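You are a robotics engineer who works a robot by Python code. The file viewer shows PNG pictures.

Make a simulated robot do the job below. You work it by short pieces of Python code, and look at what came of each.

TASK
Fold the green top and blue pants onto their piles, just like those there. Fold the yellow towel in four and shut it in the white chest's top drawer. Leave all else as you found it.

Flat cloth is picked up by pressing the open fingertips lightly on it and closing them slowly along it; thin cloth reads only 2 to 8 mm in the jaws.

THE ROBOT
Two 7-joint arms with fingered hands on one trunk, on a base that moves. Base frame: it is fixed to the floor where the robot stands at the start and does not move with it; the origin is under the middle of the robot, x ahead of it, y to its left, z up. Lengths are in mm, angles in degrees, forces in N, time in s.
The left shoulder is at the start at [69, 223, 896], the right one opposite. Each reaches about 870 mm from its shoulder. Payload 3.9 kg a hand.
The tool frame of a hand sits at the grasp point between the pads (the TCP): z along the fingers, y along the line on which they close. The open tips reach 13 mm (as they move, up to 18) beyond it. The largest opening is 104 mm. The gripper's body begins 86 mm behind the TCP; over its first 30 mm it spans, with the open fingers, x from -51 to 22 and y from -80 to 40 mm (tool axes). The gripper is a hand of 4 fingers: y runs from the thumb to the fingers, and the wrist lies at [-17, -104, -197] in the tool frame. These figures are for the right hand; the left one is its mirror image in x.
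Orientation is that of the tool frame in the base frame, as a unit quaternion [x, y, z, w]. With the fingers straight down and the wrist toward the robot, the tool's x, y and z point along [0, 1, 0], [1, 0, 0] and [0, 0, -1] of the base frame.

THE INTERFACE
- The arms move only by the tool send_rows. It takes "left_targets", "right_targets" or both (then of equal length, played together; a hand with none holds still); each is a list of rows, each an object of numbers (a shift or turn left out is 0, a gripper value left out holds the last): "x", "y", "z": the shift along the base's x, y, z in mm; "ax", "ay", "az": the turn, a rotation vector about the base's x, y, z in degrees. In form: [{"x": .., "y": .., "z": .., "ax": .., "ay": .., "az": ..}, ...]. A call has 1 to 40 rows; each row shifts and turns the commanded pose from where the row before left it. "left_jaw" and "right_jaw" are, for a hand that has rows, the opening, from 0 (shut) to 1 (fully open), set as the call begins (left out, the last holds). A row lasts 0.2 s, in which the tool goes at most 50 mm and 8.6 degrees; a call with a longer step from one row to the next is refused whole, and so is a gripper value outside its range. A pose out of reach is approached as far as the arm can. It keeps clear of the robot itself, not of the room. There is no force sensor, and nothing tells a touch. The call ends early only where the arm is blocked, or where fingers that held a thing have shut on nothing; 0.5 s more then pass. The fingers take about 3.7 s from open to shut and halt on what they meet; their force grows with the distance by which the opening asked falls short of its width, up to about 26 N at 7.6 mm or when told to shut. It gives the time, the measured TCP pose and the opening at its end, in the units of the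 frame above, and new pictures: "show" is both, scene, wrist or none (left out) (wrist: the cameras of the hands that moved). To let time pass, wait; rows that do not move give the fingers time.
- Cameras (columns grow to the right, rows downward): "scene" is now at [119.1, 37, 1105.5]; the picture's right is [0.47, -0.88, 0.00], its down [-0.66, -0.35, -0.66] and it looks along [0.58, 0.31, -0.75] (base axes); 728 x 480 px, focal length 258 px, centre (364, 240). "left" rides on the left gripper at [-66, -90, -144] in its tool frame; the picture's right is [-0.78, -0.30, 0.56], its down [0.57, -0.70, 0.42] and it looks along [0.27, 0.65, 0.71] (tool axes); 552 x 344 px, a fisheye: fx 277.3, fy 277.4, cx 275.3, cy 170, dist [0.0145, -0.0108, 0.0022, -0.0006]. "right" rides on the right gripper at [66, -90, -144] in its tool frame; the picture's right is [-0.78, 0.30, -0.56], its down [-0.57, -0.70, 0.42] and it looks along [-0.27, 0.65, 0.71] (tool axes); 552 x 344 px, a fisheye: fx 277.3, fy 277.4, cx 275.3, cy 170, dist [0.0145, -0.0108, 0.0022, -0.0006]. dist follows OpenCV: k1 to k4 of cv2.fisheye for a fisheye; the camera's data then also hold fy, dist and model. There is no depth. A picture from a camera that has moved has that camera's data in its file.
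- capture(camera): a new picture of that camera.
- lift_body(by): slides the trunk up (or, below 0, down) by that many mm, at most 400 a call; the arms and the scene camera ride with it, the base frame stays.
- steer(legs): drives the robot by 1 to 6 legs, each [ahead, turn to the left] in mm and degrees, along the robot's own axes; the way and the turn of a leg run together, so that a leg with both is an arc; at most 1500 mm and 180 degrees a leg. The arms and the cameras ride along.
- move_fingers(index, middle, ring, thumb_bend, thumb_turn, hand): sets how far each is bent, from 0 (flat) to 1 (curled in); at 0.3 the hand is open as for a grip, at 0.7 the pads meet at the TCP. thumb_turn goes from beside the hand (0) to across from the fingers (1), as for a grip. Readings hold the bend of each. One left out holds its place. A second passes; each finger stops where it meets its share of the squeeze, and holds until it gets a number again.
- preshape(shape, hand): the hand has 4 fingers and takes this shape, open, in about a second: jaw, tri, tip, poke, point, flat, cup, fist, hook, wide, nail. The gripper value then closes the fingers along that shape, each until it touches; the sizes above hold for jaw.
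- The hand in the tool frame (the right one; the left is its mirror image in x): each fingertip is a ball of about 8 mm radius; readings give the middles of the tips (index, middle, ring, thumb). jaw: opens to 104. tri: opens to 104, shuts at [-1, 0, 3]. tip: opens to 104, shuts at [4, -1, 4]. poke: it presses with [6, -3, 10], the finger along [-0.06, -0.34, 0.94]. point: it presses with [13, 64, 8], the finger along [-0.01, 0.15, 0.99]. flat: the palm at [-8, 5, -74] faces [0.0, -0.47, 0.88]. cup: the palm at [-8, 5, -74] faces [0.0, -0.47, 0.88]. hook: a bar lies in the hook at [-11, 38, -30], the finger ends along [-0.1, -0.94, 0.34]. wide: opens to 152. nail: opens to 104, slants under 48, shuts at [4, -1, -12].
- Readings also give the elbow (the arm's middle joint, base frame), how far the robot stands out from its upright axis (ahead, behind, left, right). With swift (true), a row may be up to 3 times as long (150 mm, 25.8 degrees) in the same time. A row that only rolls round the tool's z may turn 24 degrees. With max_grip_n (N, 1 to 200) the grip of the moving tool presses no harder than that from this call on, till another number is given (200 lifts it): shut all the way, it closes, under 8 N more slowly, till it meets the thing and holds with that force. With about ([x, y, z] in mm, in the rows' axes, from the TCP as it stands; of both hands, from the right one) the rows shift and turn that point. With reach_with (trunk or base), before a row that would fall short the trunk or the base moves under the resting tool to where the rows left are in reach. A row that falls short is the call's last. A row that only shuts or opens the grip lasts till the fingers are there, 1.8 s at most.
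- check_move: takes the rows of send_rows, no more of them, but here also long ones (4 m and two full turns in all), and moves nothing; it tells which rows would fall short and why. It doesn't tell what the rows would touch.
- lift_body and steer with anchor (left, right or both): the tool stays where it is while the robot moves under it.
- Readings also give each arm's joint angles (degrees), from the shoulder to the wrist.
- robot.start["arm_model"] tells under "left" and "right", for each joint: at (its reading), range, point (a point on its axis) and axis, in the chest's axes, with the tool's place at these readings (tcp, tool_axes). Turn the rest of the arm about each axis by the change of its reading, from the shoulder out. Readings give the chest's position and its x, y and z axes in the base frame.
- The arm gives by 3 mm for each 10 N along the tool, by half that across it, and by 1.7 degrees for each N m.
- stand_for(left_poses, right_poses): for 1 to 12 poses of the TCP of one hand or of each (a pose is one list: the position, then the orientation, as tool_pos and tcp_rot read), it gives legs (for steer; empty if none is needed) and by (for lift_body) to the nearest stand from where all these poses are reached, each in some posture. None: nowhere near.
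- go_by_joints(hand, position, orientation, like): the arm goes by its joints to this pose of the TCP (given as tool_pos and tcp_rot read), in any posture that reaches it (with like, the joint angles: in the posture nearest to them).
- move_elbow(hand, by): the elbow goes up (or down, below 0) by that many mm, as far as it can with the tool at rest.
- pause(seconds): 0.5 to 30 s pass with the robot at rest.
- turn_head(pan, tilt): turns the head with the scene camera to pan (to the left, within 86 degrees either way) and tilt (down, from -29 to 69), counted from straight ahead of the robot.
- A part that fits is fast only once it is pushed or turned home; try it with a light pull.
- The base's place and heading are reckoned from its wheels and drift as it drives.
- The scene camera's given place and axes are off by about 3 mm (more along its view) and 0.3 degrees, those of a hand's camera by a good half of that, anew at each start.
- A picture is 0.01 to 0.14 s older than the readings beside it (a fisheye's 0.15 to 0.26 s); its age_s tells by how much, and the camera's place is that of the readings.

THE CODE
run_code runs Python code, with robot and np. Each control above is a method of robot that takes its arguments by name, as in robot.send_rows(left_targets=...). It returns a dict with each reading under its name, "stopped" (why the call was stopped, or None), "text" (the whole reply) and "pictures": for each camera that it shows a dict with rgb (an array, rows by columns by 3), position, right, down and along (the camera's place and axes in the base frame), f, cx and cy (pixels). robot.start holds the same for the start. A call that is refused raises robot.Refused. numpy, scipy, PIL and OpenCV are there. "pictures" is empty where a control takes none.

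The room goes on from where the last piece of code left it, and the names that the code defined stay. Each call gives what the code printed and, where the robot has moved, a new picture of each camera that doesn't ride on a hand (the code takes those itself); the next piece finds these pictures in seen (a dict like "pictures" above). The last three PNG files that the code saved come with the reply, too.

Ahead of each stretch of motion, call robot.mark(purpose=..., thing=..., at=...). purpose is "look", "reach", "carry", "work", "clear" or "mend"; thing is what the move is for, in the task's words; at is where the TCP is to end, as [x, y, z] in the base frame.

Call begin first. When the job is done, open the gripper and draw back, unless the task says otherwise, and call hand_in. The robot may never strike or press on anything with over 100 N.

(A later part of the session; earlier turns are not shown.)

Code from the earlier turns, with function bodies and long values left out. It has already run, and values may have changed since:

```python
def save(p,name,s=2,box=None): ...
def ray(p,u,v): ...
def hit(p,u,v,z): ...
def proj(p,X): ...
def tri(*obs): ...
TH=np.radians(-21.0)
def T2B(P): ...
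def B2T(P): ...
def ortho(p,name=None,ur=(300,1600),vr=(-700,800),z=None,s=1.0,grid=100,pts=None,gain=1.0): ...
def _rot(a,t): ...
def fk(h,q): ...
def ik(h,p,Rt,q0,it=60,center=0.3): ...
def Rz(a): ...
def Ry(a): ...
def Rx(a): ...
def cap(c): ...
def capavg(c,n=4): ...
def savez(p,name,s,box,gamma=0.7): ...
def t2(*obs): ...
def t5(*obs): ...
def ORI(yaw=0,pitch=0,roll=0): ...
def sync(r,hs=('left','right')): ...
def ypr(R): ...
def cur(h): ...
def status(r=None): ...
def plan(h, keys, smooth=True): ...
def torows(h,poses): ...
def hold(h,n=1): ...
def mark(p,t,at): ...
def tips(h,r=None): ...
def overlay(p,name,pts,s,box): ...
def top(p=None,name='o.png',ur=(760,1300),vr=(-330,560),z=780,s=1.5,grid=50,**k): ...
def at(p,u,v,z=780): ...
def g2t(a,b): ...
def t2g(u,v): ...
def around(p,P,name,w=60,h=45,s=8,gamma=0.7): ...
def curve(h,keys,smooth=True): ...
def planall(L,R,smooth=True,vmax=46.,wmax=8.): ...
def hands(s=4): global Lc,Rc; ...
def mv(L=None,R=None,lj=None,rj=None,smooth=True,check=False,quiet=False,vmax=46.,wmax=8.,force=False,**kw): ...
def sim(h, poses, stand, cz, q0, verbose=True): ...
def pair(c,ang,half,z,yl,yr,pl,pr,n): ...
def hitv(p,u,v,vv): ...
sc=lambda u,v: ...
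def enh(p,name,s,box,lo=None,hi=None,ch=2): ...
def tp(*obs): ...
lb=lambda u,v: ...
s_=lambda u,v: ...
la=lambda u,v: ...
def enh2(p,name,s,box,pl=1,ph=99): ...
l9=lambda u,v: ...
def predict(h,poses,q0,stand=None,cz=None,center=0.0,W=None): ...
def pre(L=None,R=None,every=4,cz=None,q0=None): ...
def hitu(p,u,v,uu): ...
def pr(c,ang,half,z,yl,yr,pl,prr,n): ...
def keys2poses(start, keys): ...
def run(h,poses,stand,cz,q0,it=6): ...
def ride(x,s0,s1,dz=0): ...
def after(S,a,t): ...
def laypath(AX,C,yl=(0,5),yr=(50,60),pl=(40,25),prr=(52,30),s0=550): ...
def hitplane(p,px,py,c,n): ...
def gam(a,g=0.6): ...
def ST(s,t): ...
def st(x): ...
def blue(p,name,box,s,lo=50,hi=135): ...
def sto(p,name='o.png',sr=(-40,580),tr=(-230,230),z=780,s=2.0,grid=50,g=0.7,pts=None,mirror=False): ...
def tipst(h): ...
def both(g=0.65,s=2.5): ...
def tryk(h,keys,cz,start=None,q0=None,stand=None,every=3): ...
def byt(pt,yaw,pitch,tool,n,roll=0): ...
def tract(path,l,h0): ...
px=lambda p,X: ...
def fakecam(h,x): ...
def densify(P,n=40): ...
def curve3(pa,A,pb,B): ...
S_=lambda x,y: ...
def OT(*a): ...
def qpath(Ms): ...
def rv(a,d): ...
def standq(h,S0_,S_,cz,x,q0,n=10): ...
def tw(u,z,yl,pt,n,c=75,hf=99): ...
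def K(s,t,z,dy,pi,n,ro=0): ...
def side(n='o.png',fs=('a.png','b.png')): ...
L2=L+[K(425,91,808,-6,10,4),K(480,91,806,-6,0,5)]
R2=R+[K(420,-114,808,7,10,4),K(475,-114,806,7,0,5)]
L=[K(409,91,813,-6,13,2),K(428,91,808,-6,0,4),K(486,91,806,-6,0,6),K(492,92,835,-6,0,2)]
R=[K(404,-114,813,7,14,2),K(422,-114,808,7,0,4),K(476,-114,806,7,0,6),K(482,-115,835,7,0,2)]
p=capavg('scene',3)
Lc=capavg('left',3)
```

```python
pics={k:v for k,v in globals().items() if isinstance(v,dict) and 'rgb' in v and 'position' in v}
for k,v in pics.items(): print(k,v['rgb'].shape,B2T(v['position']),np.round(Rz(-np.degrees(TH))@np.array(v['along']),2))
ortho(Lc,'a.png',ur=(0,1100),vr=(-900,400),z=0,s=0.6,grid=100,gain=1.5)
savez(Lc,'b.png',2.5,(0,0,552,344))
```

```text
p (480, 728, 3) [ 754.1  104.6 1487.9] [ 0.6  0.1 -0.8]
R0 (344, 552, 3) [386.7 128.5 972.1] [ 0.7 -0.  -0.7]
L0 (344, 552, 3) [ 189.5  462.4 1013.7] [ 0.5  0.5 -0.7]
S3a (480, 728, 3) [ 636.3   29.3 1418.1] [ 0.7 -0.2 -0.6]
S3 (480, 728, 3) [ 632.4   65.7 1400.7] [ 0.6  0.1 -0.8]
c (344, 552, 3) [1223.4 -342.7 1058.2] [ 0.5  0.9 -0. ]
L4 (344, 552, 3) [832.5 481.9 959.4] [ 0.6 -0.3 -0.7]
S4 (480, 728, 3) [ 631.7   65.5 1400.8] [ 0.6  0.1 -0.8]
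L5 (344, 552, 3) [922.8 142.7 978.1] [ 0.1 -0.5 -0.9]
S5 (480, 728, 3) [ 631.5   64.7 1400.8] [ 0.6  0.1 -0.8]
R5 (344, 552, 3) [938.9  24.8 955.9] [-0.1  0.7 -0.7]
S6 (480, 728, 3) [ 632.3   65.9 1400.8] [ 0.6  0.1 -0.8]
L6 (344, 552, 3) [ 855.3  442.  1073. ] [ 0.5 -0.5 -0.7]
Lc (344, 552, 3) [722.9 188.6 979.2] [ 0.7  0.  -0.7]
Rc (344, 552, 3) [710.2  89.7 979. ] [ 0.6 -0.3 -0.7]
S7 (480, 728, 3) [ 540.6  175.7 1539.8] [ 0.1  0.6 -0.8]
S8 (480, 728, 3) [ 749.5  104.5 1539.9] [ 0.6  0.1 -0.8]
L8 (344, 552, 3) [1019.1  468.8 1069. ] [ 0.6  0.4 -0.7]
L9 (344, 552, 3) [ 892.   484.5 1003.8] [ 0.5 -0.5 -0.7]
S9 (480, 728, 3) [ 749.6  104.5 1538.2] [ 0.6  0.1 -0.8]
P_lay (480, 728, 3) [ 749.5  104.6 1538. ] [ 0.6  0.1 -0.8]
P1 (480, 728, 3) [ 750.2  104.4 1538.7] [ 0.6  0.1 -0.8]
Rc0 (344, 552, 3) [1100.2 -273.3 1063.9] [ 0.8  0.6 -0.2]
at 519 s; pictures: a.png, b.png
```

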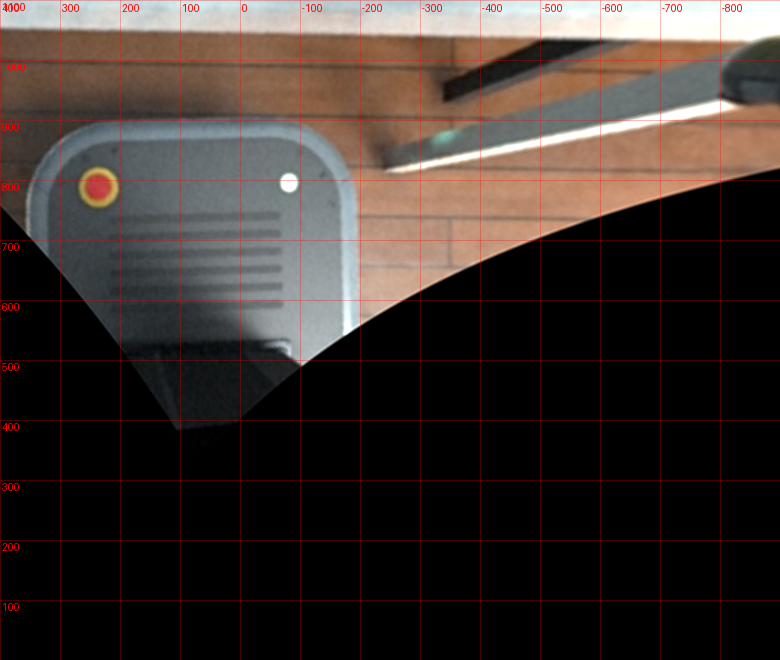

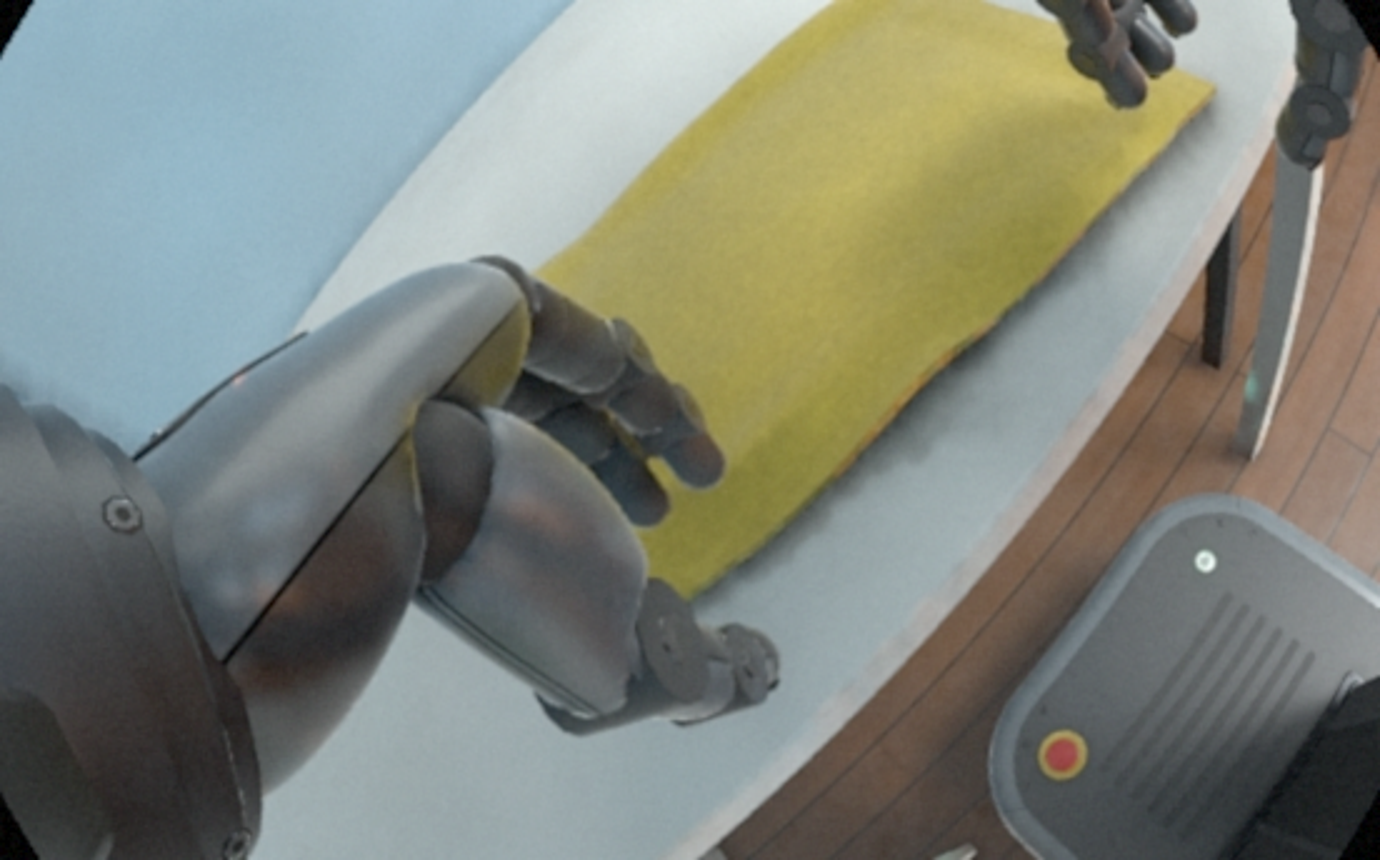

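```python
def K2(s,t,z,pi,n,dy=0,ro=0): return ST(s,t)+(z,79+dy,pi,ro,n)
L=[(870,330,890,-25,5,0,4),(930,440,930,-35,10,0,5)]
R=[(880,30,880,20,0,0,4),K2(352,90,860,-3,6,-10),K2(352,116,835,-4,3)]
R2=R+[K2(352,116,795,-4,2),K2(352,94,795,-10,3),K2(352,70,840,0,3),K2(352,0,875,10,3),K2(352,-60,850,25,3),K2(352,-90,822,28,3),K2(352,-115,815,0,4),K2(352,-180,815,0,4)]
pre(L,R2,every=3);mv(L,R2,check=True)
```

```text
left 0 [839.7 250.2 850.8] q [-44.  63. -47. 140. -37. -40.  62.] e 0 elbow [ 537.  543. 1181.]
left 3 [869.9 329.7 889.9] q [-62.  80. -15. 140. -37. -19.  78.] e 0 elbow [ 558.  577. 1282.]
left 6 [900.9 392.6 915. ] q [-65.  78.  11. 134. -37.   2.  83.] e 88 elbow [ 555.  576. 1289.]
left 9 [930. 440. 930.] q [-64.  70.  16. 121. -54.  24.  98.] e 0 elbow [ 527.  560. 1269.]
left 12 [930. 440. 930.] q [-63.  67.  17. 121. -59.  27. 102.] e 0 elbow [ 521.  555. 1258.]
left 15 [930. 440. 930.] q [-61.  65.  17. 120. -63.  29. 104.] e 0 elbow [ 516.  550. 1247.]
left 18 [930. 440. 930.] q [-60.  62.  18. 120. -66.  32. 106.] e 0 elbow [ 511.  544. 1235.]
left 21 [930. 440. 930.] q [-58.  59.  18. 120. -69.  34. 108.] e 0 elbow [ 506.  538. 1224.]
left 24 [930. 440. 930.] q [-57.  57.  19. 120. -72.  37. 110.] e 0 elbow [ 502.  532. 1214.]
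left 27 [930. 440. 930.] q [-56.  54.  19. 120. -75.  39. 111.] e 0 elbow [ 499.  525. 1203.]
left 30 [930. 440. 930.] q [-55.  52.  20. 120. -77.  41. 112.] e 0 elbow [ 497.  519. 1193.]
left 33 [930. 440. 930.] q [-54.  50.  20. 120. -79.  43. 112.] e 0 elbow [ 495.  512. 1184.]
left 36 [930. 440. 930.] q [-53.  48.  21. 120. -81.  45. 113.] e 0 elbow [ 493.  506. 1175.]
left 38 [930. 440. 930.] q [-52.  46.  21. 120. -82.  47. 113.] e 0 elbow [ 493.  502. 1169.]
right 0 [818.8  18.  851.6] q [  14.   52. -109.  136.  -37.  -94.  109.] e 0 elbow [ 773. -337. 1087.]
right 3 [879.8  29.9 880. ] q [  26.   61. -104.  143.  -26.  -77.   93.] e 0 elbow [ 816. -360. 1138.]
right 6 [929.   94.  874.8] q [  40.   55. -100.  136.   -6.  -61.   74.] e 0 elbow [ 883. -326. 1149.]
right 9 [964.4 180.9 862.5] q [  56.   40. -100.  122.   18.  -48.   54.] e 0 elbow [ 956. -247. 1163.]
right 12 [972.3 213.3 840.9] q [  62.   32. -103.  113.   30.  -39.   42.] e 0 elbow [ 979. -204. 1173.]
right 15 [972.3 213.4 795. ] q [  57.   29. -104.  105.   27.  -36.   40.] e 0 elbow [ 967. -195. 1146.]
right 18 [967.  189.7 797.1] q [  60.   30. -105.  108.   32.  -40.   38.] e 0 elbow [ 973. -199. 1159.]
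right 21 [961.  162.6 846.5] q [  54.   45. -101.  121.   20.  -33.   39.] e 0 elbow [ 943. -273. 1167.]
right 24 [945.2  91.6 874. ] q [ 41.  66. -97. 130.   6. -17.  38.] e 0 elbow [ 867. -361. 1191.]
right 27 [933.2  37.2 845.7] q [ 12.  71. -77. 121.  -6.  10.  32.] e 0 elbow [ 768. -392. 1169.]
right 30 [927.2  10.3 820.7] q [  7.  71. -74. 115.  -5.  17.  28.] e 0 elbow [ 751. -393. 1164.]
right 33 [924.1  -3.8 815.5] q [  42.   74. -107.  125.   -7.   -9.   44.] e 0 elbow [ 844. -384. 1221.]
right 36 [916.8 -36.9 815. ] q [  47.   78. -114.  127.   -5.  -10.   42.] e 0 elbow [ 843. -389. 1246.]
right 38 [908.4 -74.5 815. ] q [  44.   85. -112.  127.   -7.   -5.   41.] e 0 elbow [ 816. -402. 1263.]
rows 39 | left hand would fall short: row 8, 9, 10 (row 8: joint 7 at its end (1 is at the shoulder); short by 23.0 mm and 2.0 degrees; another posture of the arm reaches the last pose; with reach_with the robot looks for a place from which the rows are in reach)
right hand would fall short: row 3 (row 3: the arm would meet the robot's body; short by 16.0 mm and 4.0 degrees; another posture of the arm reaches the last pose; with reach_with the robot looks for a place from which the rows are in reach)
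at 519 s; pictures: scene
```

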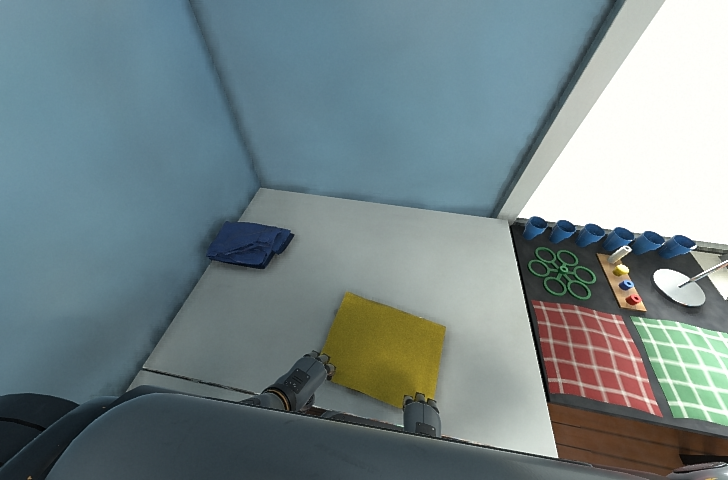

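```python
L=[(920,270,860,-15,0,0,3),(1030,400,900,-8,0,0,6)]
R=[(890,25,850,15,0,0,4),K2(345,85,852,-3,6,-12),K2(352,116,835,-4,3)]
R2=R+[K2(352,116,795,-4,2),K2(352,94,795,-10,3),K2(352,70,840,0,3),K2(352,0,875,10,3),K2(352,-60,850,25,3),K2(352,-90,822,28,3),K2(352,-115,815,0,4),K2(352,-180,815,0,4)]
pre(L,R,every=3);mv(L,R2,check=True)
```

```text
left 0 [863.  236.  843.6] q [-36.  57. -51. 138. -31. -47.  57.] e 0 elbow [ 549.  529. 1143.]
left 3 [941.3 287.4 866.9] q [-26.  64. -41. 140. -10. -49.  57.] e 0 elbow [ 602.  561. 1154.]
left 6 [994.9 342.2 885.2] q [-22.  72. -32. 138.   5. -45.  57.] e 0 elbow [ 634.  583. 1186.]
left 9 [1030.  400.  900.] q [-22.  81. -24. 133.  17. -39.  58.] e 0 elbow [ 650.  597. 1225.]
left 12 [1030.  400.  900.] q [-22.  81. -24. 133.  16. -39.  58.] e 0 elbow [ 651.  597. 1226.]
left 13 [1030.  400.  900.] q [-22.  81. -24. 133.  16. -39.  58.] e 0 elbow [ 651.  597. 1227.]
right 0 [822.   17.6 840. ] q [  14.   51. -108.  134.  -36.  -94.  111.] e 0 elbow [ 772. -333. 1084.]
right 3 [888.7  24.8 849.9] q [  24.   59. -103.  137.  -26.  -77.   98.] e 0 elbow [ 812. -353. 1125.]
right 6 [937.3  80.8 851.3] q [  37.   55. -100.  132.  -10.  -61.   79.] e 0 elbow [ 872. -329. 1140.]
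right 9 [969.4 163.4 851.9] q [  53.   42. -101.  122.   13.  -48.   59.] e 0 elbow [ 945. -261. 1157.]
right 12 [972.6 207.2 842.7] q [  62.   33. -103.  114.   27.  -40.   46.] e 0 elbow [ 977. -211. 1174.]
right 13 [972.5 214.4 835. ] q [  63.   31. -104.  111.   30.  -38.   43.] e 0 elbow [ 981. -200. 1175.]
rows 40 | every row is in reach
at 519 s; pictures: scene
```

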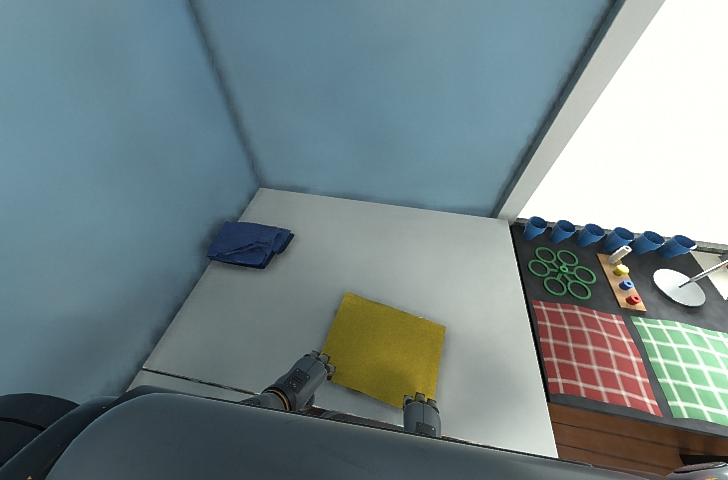

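```python
mark('reach','yellow towel',K2(352,116,795,0,0))
mv(L,R,lj=0.4,rj=0.48)
p=capavg('scene',3);Lc=capavg('left',3);Rc=capavg('right',3);both(0.7,2)
sto(Rc,'a.png',sr=(220,490),tr=(20,200),z=786,s=3,grid=20,pts=tipst('right'))
sto(Lc,'b.png',sr=(220,490),tr=(20,200),z=786,s=3,grid=20,pts=tipst('right'))
side();both(0.7,2)
print(tipst('right'))
```

```text
left pos [1029.6  400.5  900.5] ypr [-8.3 -0.1 -0.1] dcmd [-0.4  0.5  0.5] w 41.8 elbow [ 646.4  596.2 1222. ] 
     q [-22.  80. -23. 133.  17. -39.  56.] tips [[-9.2, 28.8, 4.1], [11.5, 29.0, 3.7], [31.1, 28.8, -0.4], [-0.3, -29.8, 3.1]]
right pos [971.9 213.  835.1] ypr [78.9 -4.2 -0.1] dcmd [-0.6 -1.4  0.1] w 48.2 elbow [ 993.  -189.8 1197.7] 
     q [  68.   31. -109.  111.   27.  -34.   50.] tips [[10.8, 31.5, 3.8], [-11.1, 33.1, 3.8], [-32.4, 31.9, 2.0], [-0.2, -34.1, 3.2]]
t 522.2 stopped None chest [ 630.6   90.7 1283.5]
[array([364., 145.]), array([342., 148.]), array([321., 147.]), array([351.,  80.])]
at 522 s; pictures: scene, b.png, o.png, h.png
```

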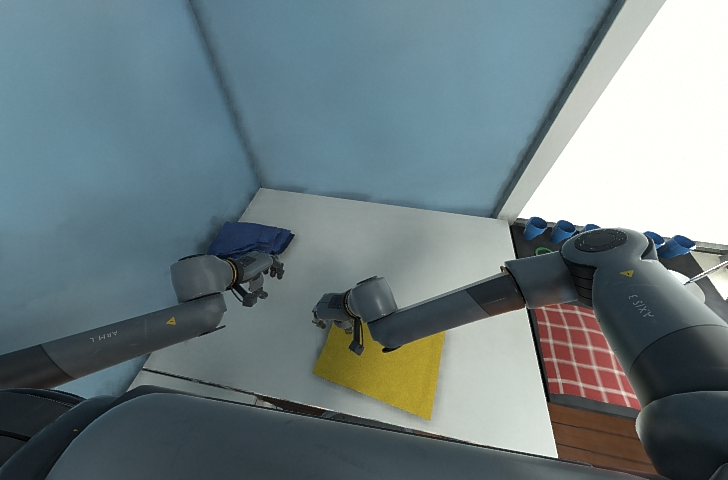

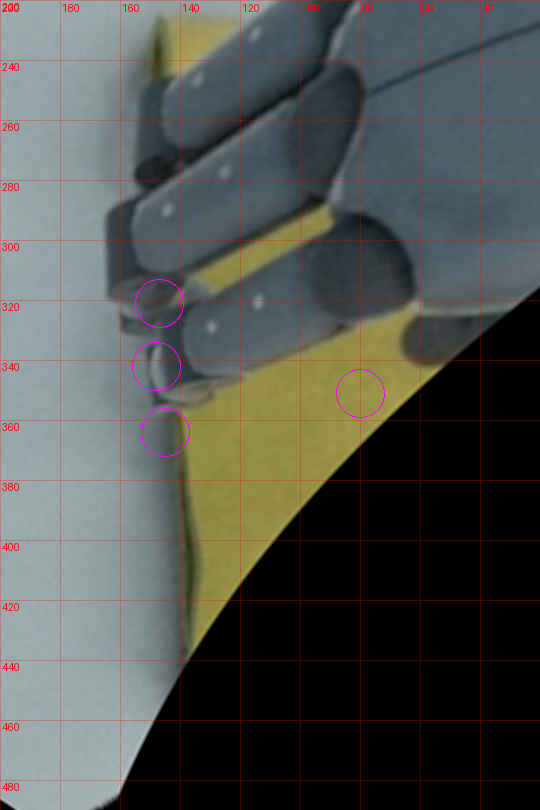

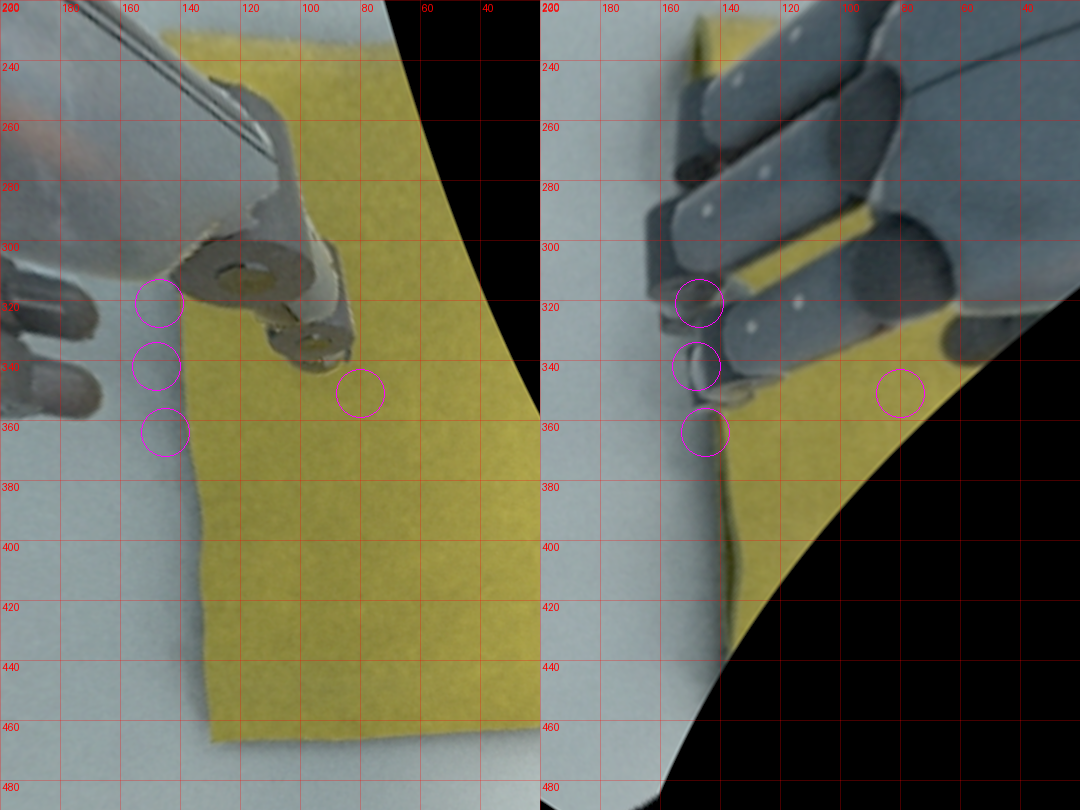

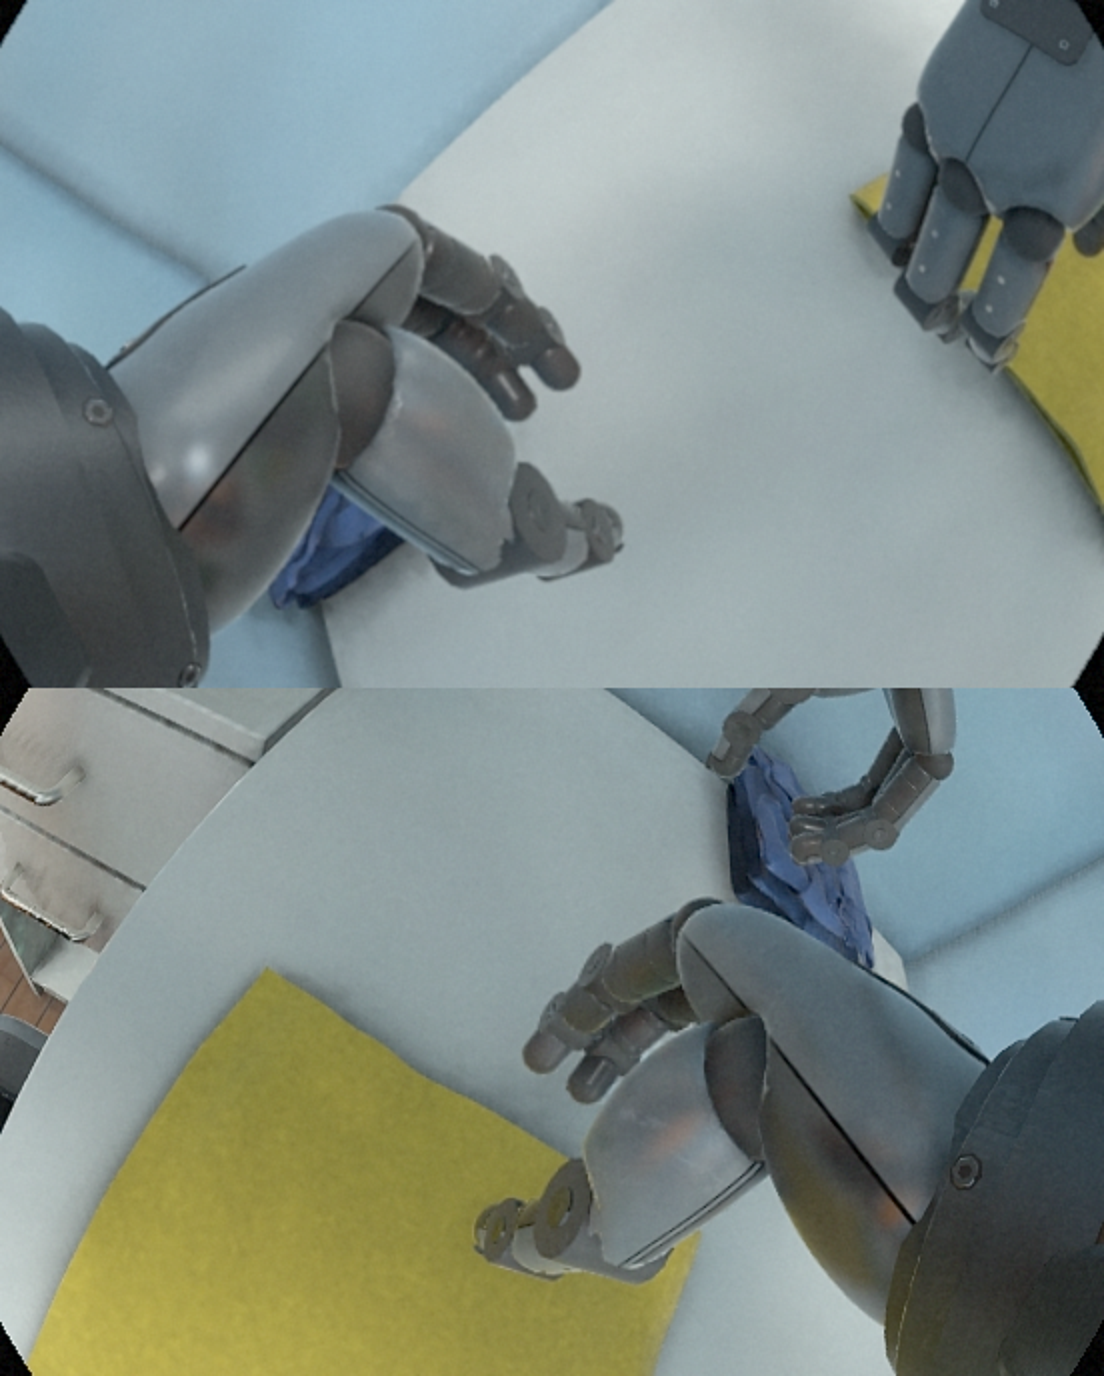

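```python
mv(None,[K2(352,120,806,-4,2,1),K2(352,120,794,-4,2,1)])
print(tipst('right'),[round(x[2],1) for x in tips('right')])
Lc=capavg('left',3);Rc=capavg('right',3)
savez(Lc,'a.png',5,(400,60,552,270));savez(Rc,'b.png',5,(152,120,342,330));side()
```

```text
left pos [1029.4  400.2  900.7] ypr [-8.3  0.1 -0.1] dcmd [-0.6  0.2  0.7] w 41.8 elbow [ 646.8  595.4 1221.9] 
     q [-22.  80. -23. 133.  17. -39.  56.] tips [[-9.2, 28.8, 4.1], [11.5, 29.0, 3.7], [31.1, 28.8, -0.4], [-0.3, -29.8, 3.1]]
right pos [972.9 217.3 795.2] ypr [79.8 -4.1  0.1] dcmd [-0.4 -1.   1.2] w 48.8 elbow [ 985.3 -177.8 1173. ] 
     q [  65.   27. -111.  104.   25.  -31.   49.] tips [[10.8, 31.5, 3.8], [-11.1, 33.1, 3.8], [-32.4, 31.9, 2.0], [-0.2, -34.1, 3.2]]
t 523.5 stopped None chest [ 630.2   90.2 1283.6]
[array([364., 150.]), array([342., 152.]), array([321., 152.]), array([351.,  85.])] [np.float64(789.2), np.float64(789.1), np.float64(790.9), np.float64(794.4)]
at 523 s; pictures: scene, a.png, b.png, o.png
```

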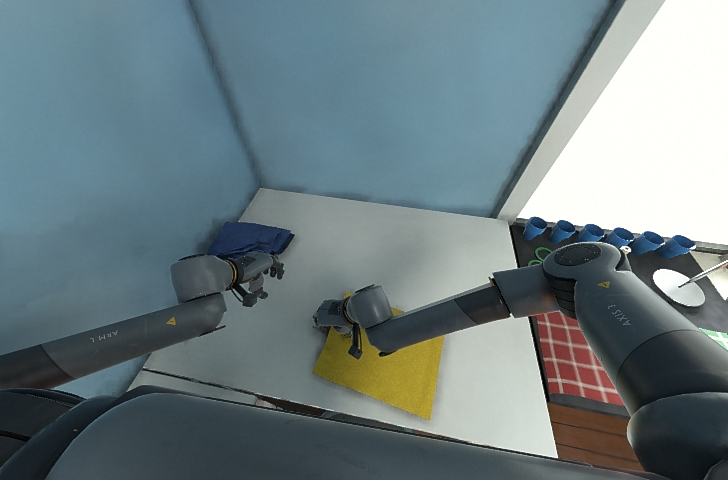

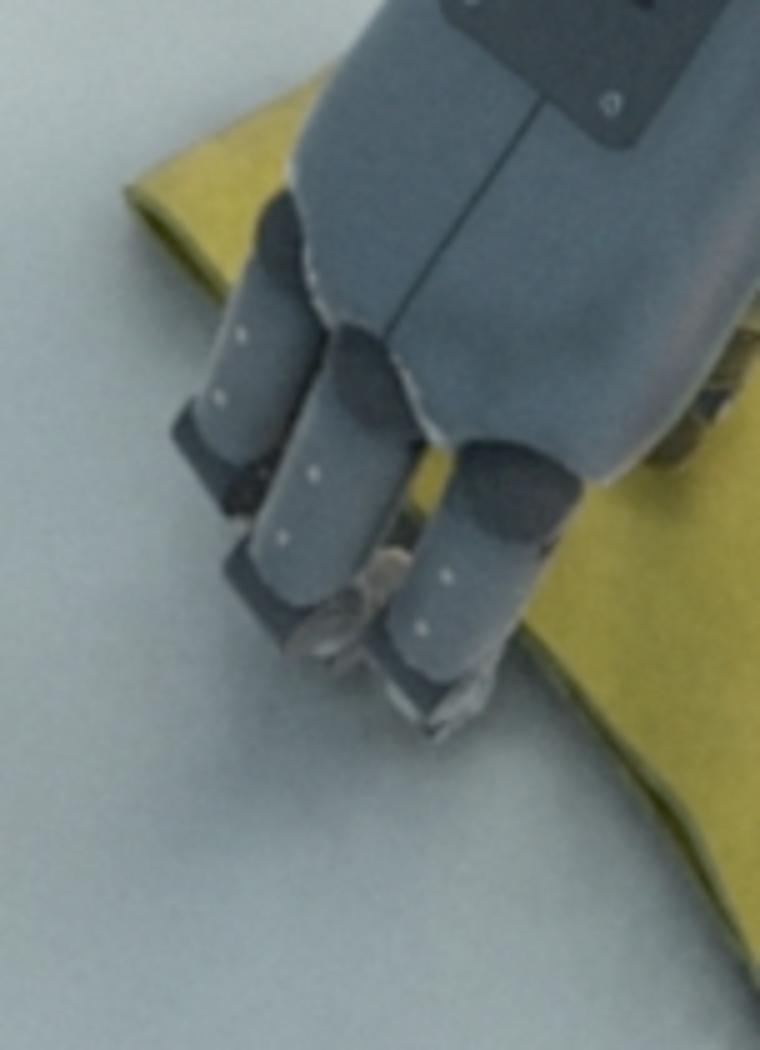

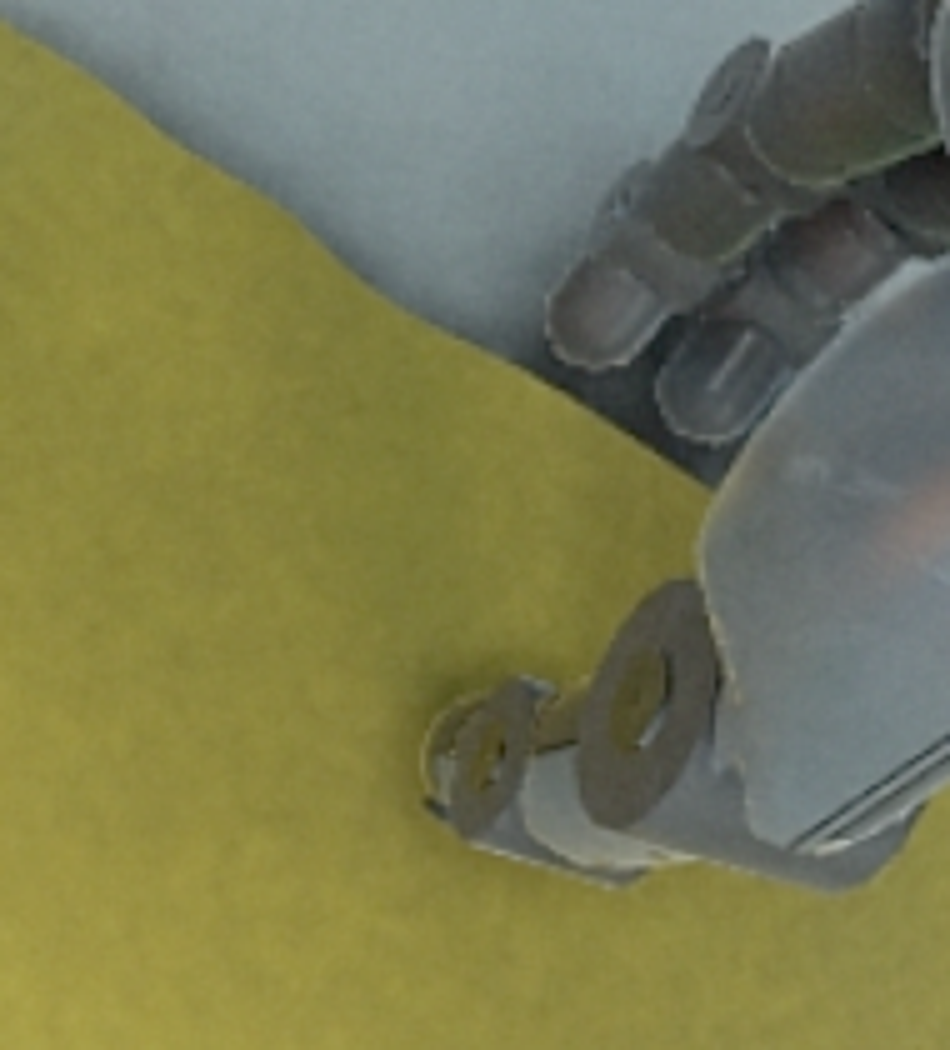

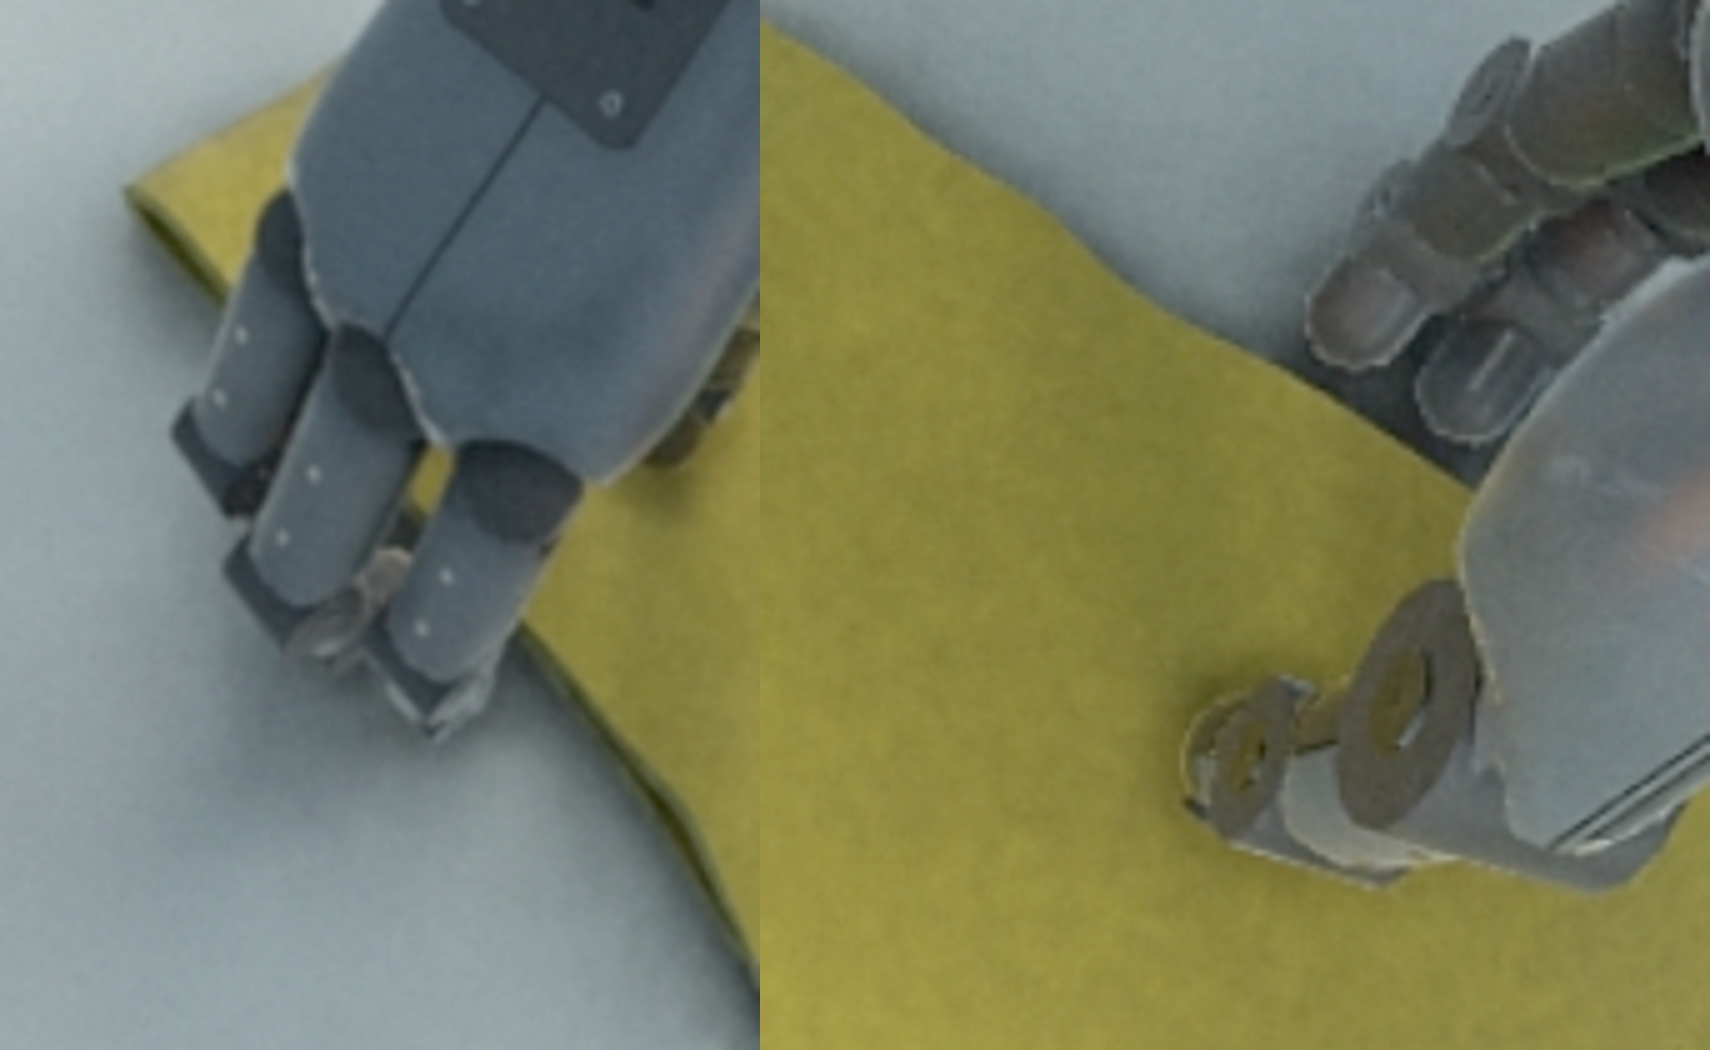

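```python
mark('work','yellow towel',K2(352,96,791,0,0))
mv(None,[K2(352,120,791,-4,1,1)],quiet=True)
mv(None,[K2(352,96,790.5,-9,9,1),K2(352,96,790.5,-9,4,1)],rj=0,smooth=False)
Lc=capavg('left',3);Rc=capavg('right',3)
savez(Lc,'a.png',5,(400,60,552,270));savez(Rc,'b.png',5,(152,120,342,330));side()
```

```text
left pos [1029.3  400.4  900.7] ypr [-8.3  0.1 -0.1] dcmd [-0.7  0.4  0.7] w 41.8 elbow [ 646.4  596.1 1222.1] 
     q [-22.  80. -23. 133.  17. -39.  56.] tips [[-9.2, 28.8, 4.1], [11.5, 29.0, 3.7], [31.1, 28.8, -0.4], [-0.3, -29.8, 3.1]]
right pos [966.8 196.4 794.6] ypr [80.3 -8.8 -0. ] dcmd [-1.3  1.5  4.1] w 0.2 elbow [ 992.5 -174.8 1190. ] 
     q [  68.   27. -113.  106.   30.  -33.   48.] tips [[6.7, 6.4, 5.3], [-11.6, 7.6, 4.8], [-29.4, 1.1, -0.8], [-0.7, -15.7, 2.8]]
t 527.3 stopped None chest [ 630.1   90.5 1283.6]
at 528 s; pictures: scene, a.png, b.png, o.png
```

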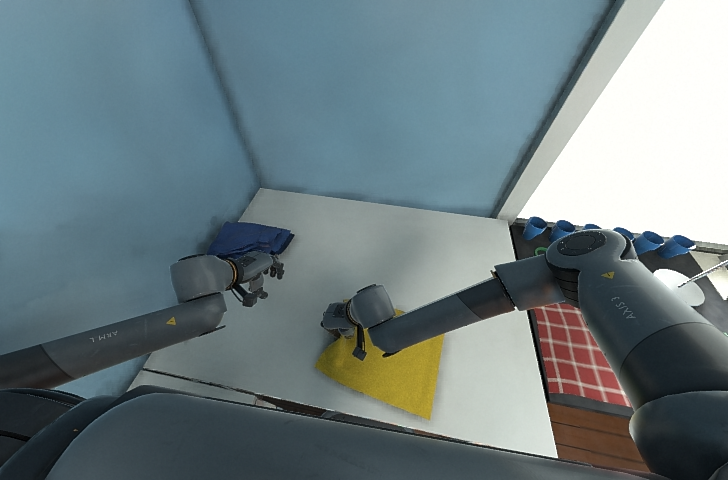

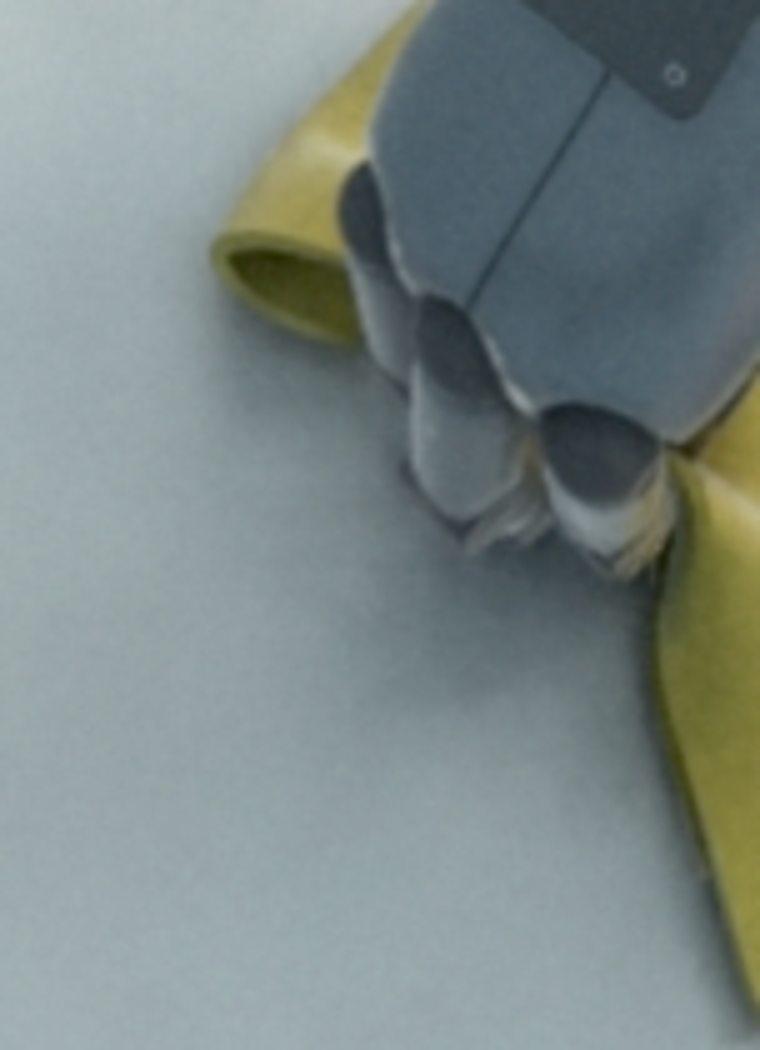

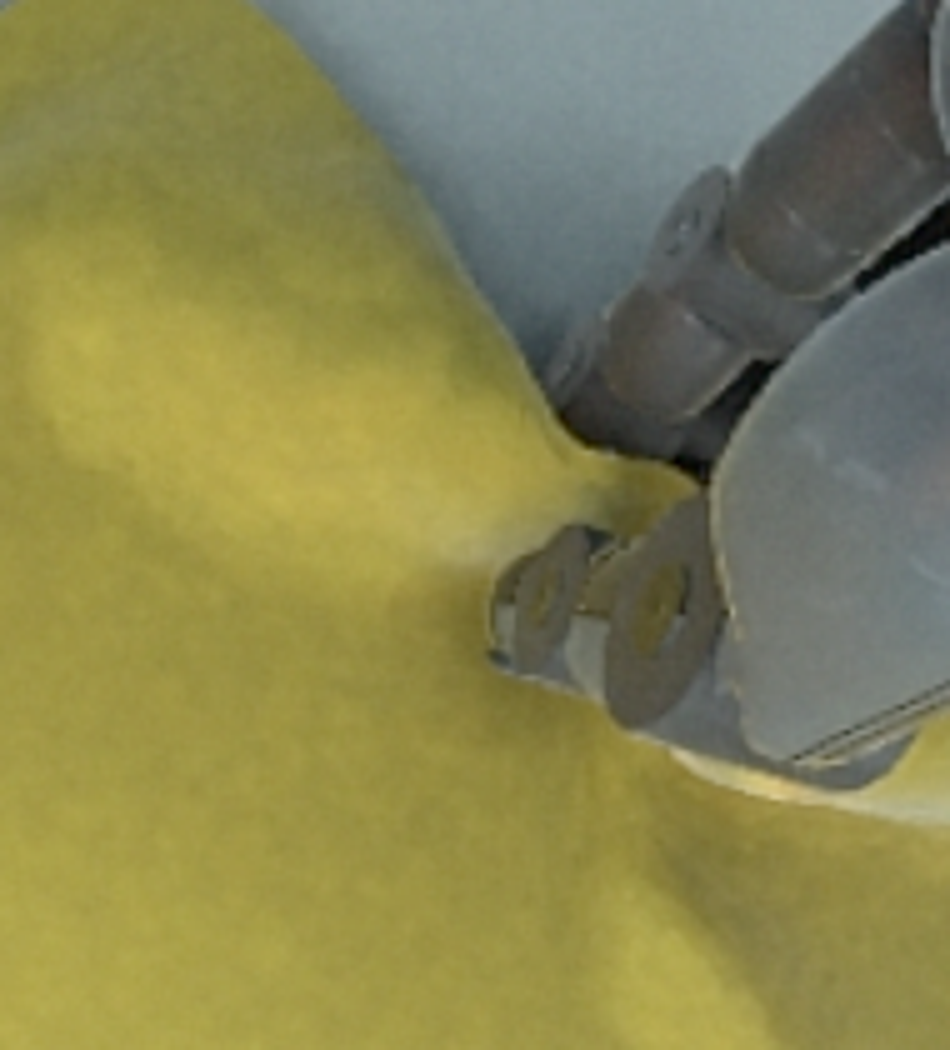

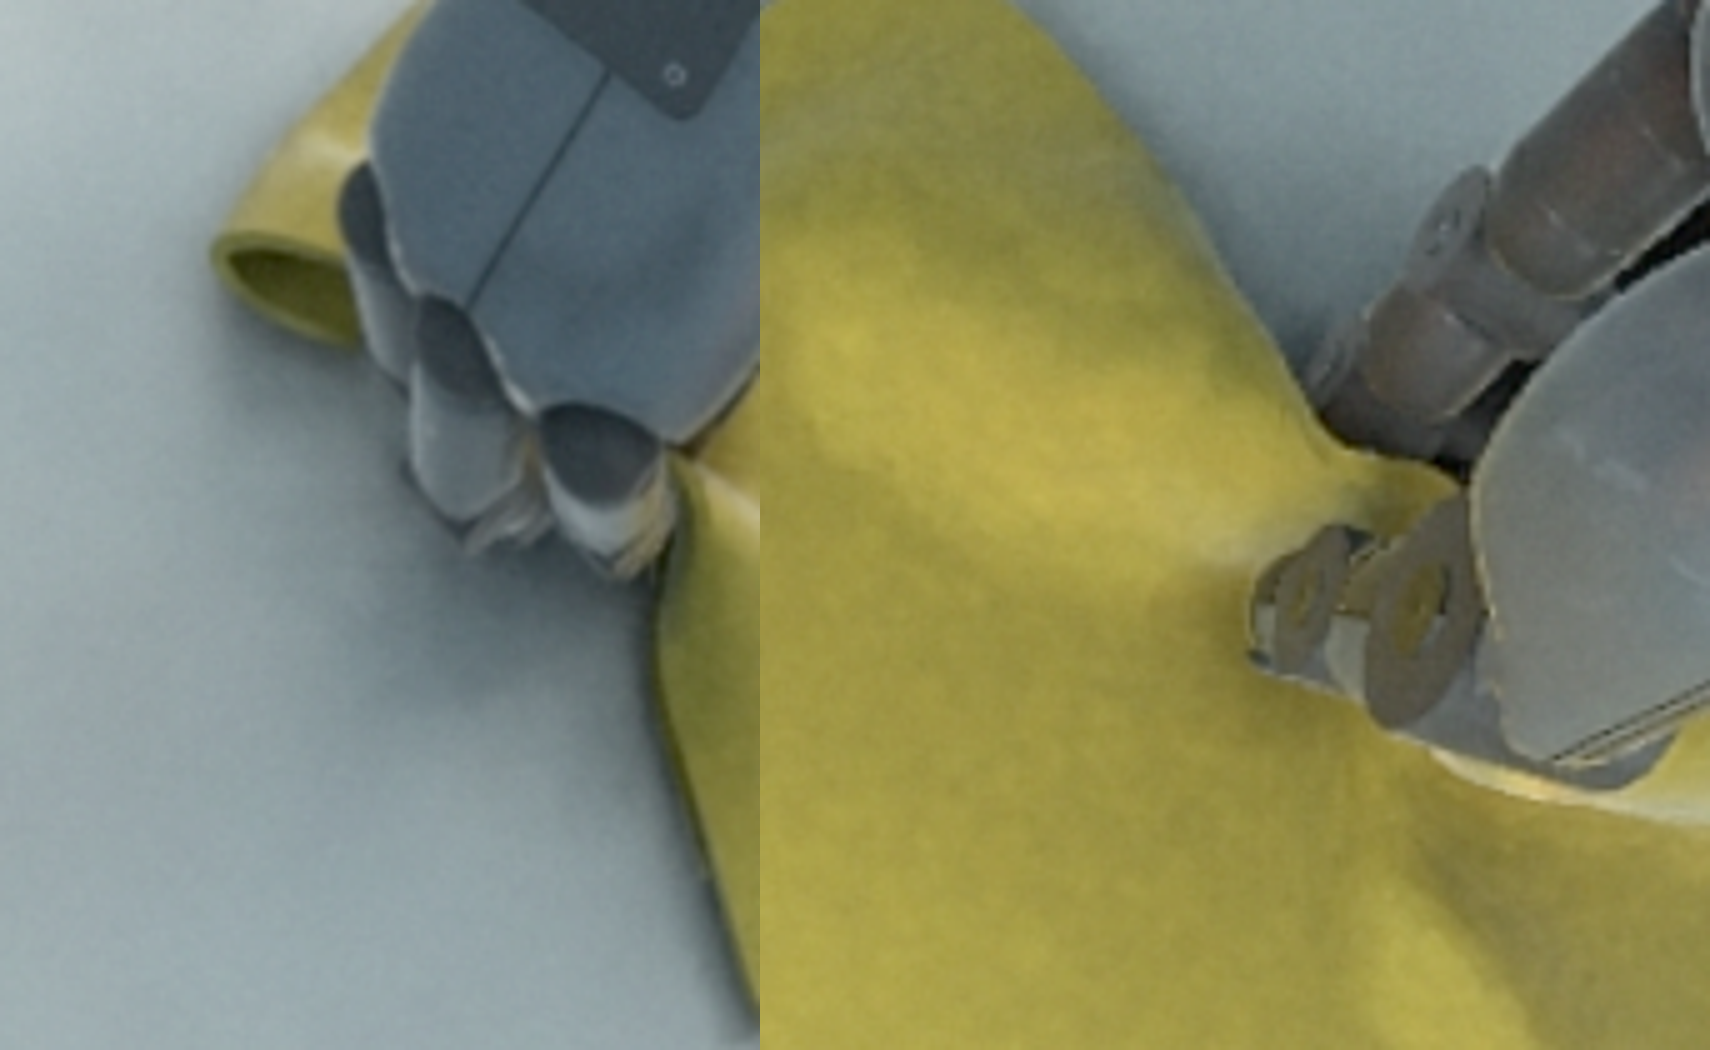

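```python
mark('work','yellow towel',K2(344,-92,822,0,0))
mv(None,[K2(352,88,812,-5,2,1),K2(350,55,850,3,3,1),K2(348,-4,868,13,4,1),K2(346,-48,856,22,3,1)])
p=capavg('scene',3);Lc=capavg('left',3);Rc=capavg('right',3);both(0.7,2)
sto(p,'o.png',sr=(160,520),tr=(-230,200),z=790,s=2.4,grid=20)
```

```text
left pos [1030.   400.5  900.3] ypr [-8.3 -0.1 -0.1] dcmd [-0.   0.5  0.3] w 41.8 elbow [ 646.8  595.2 1222. ] 
     q [-22.  80. -23. 133.  17. -39.  56.] tips [[-9.2, 28.8, 4.1], [11.5, 29.0, 3.7], [31.1, 28.8, -0.4], [-0.3, -29.8, 3.1]]
right pos [942.   52.5 855.6] ypr [80.2 22.1  0.2] dcmd [-0.8 -0.5 -0.4] w 0.0 elbow [ 801.6 -386.3 1178.9] 
     q [ 23.  71. -84. 122.  -9.   5.  41.] tips [[6.3, 5.1, 5.5], [-10.9, 6.1, 5.6], [-29.4, 1.1, -0.8], [-0.6, -10.6, 3.0]]
t 530.9 stopped None chest [ 631.1   90.7 1283.5]
at 531 s; pictures: scene, h.png, o.png
```

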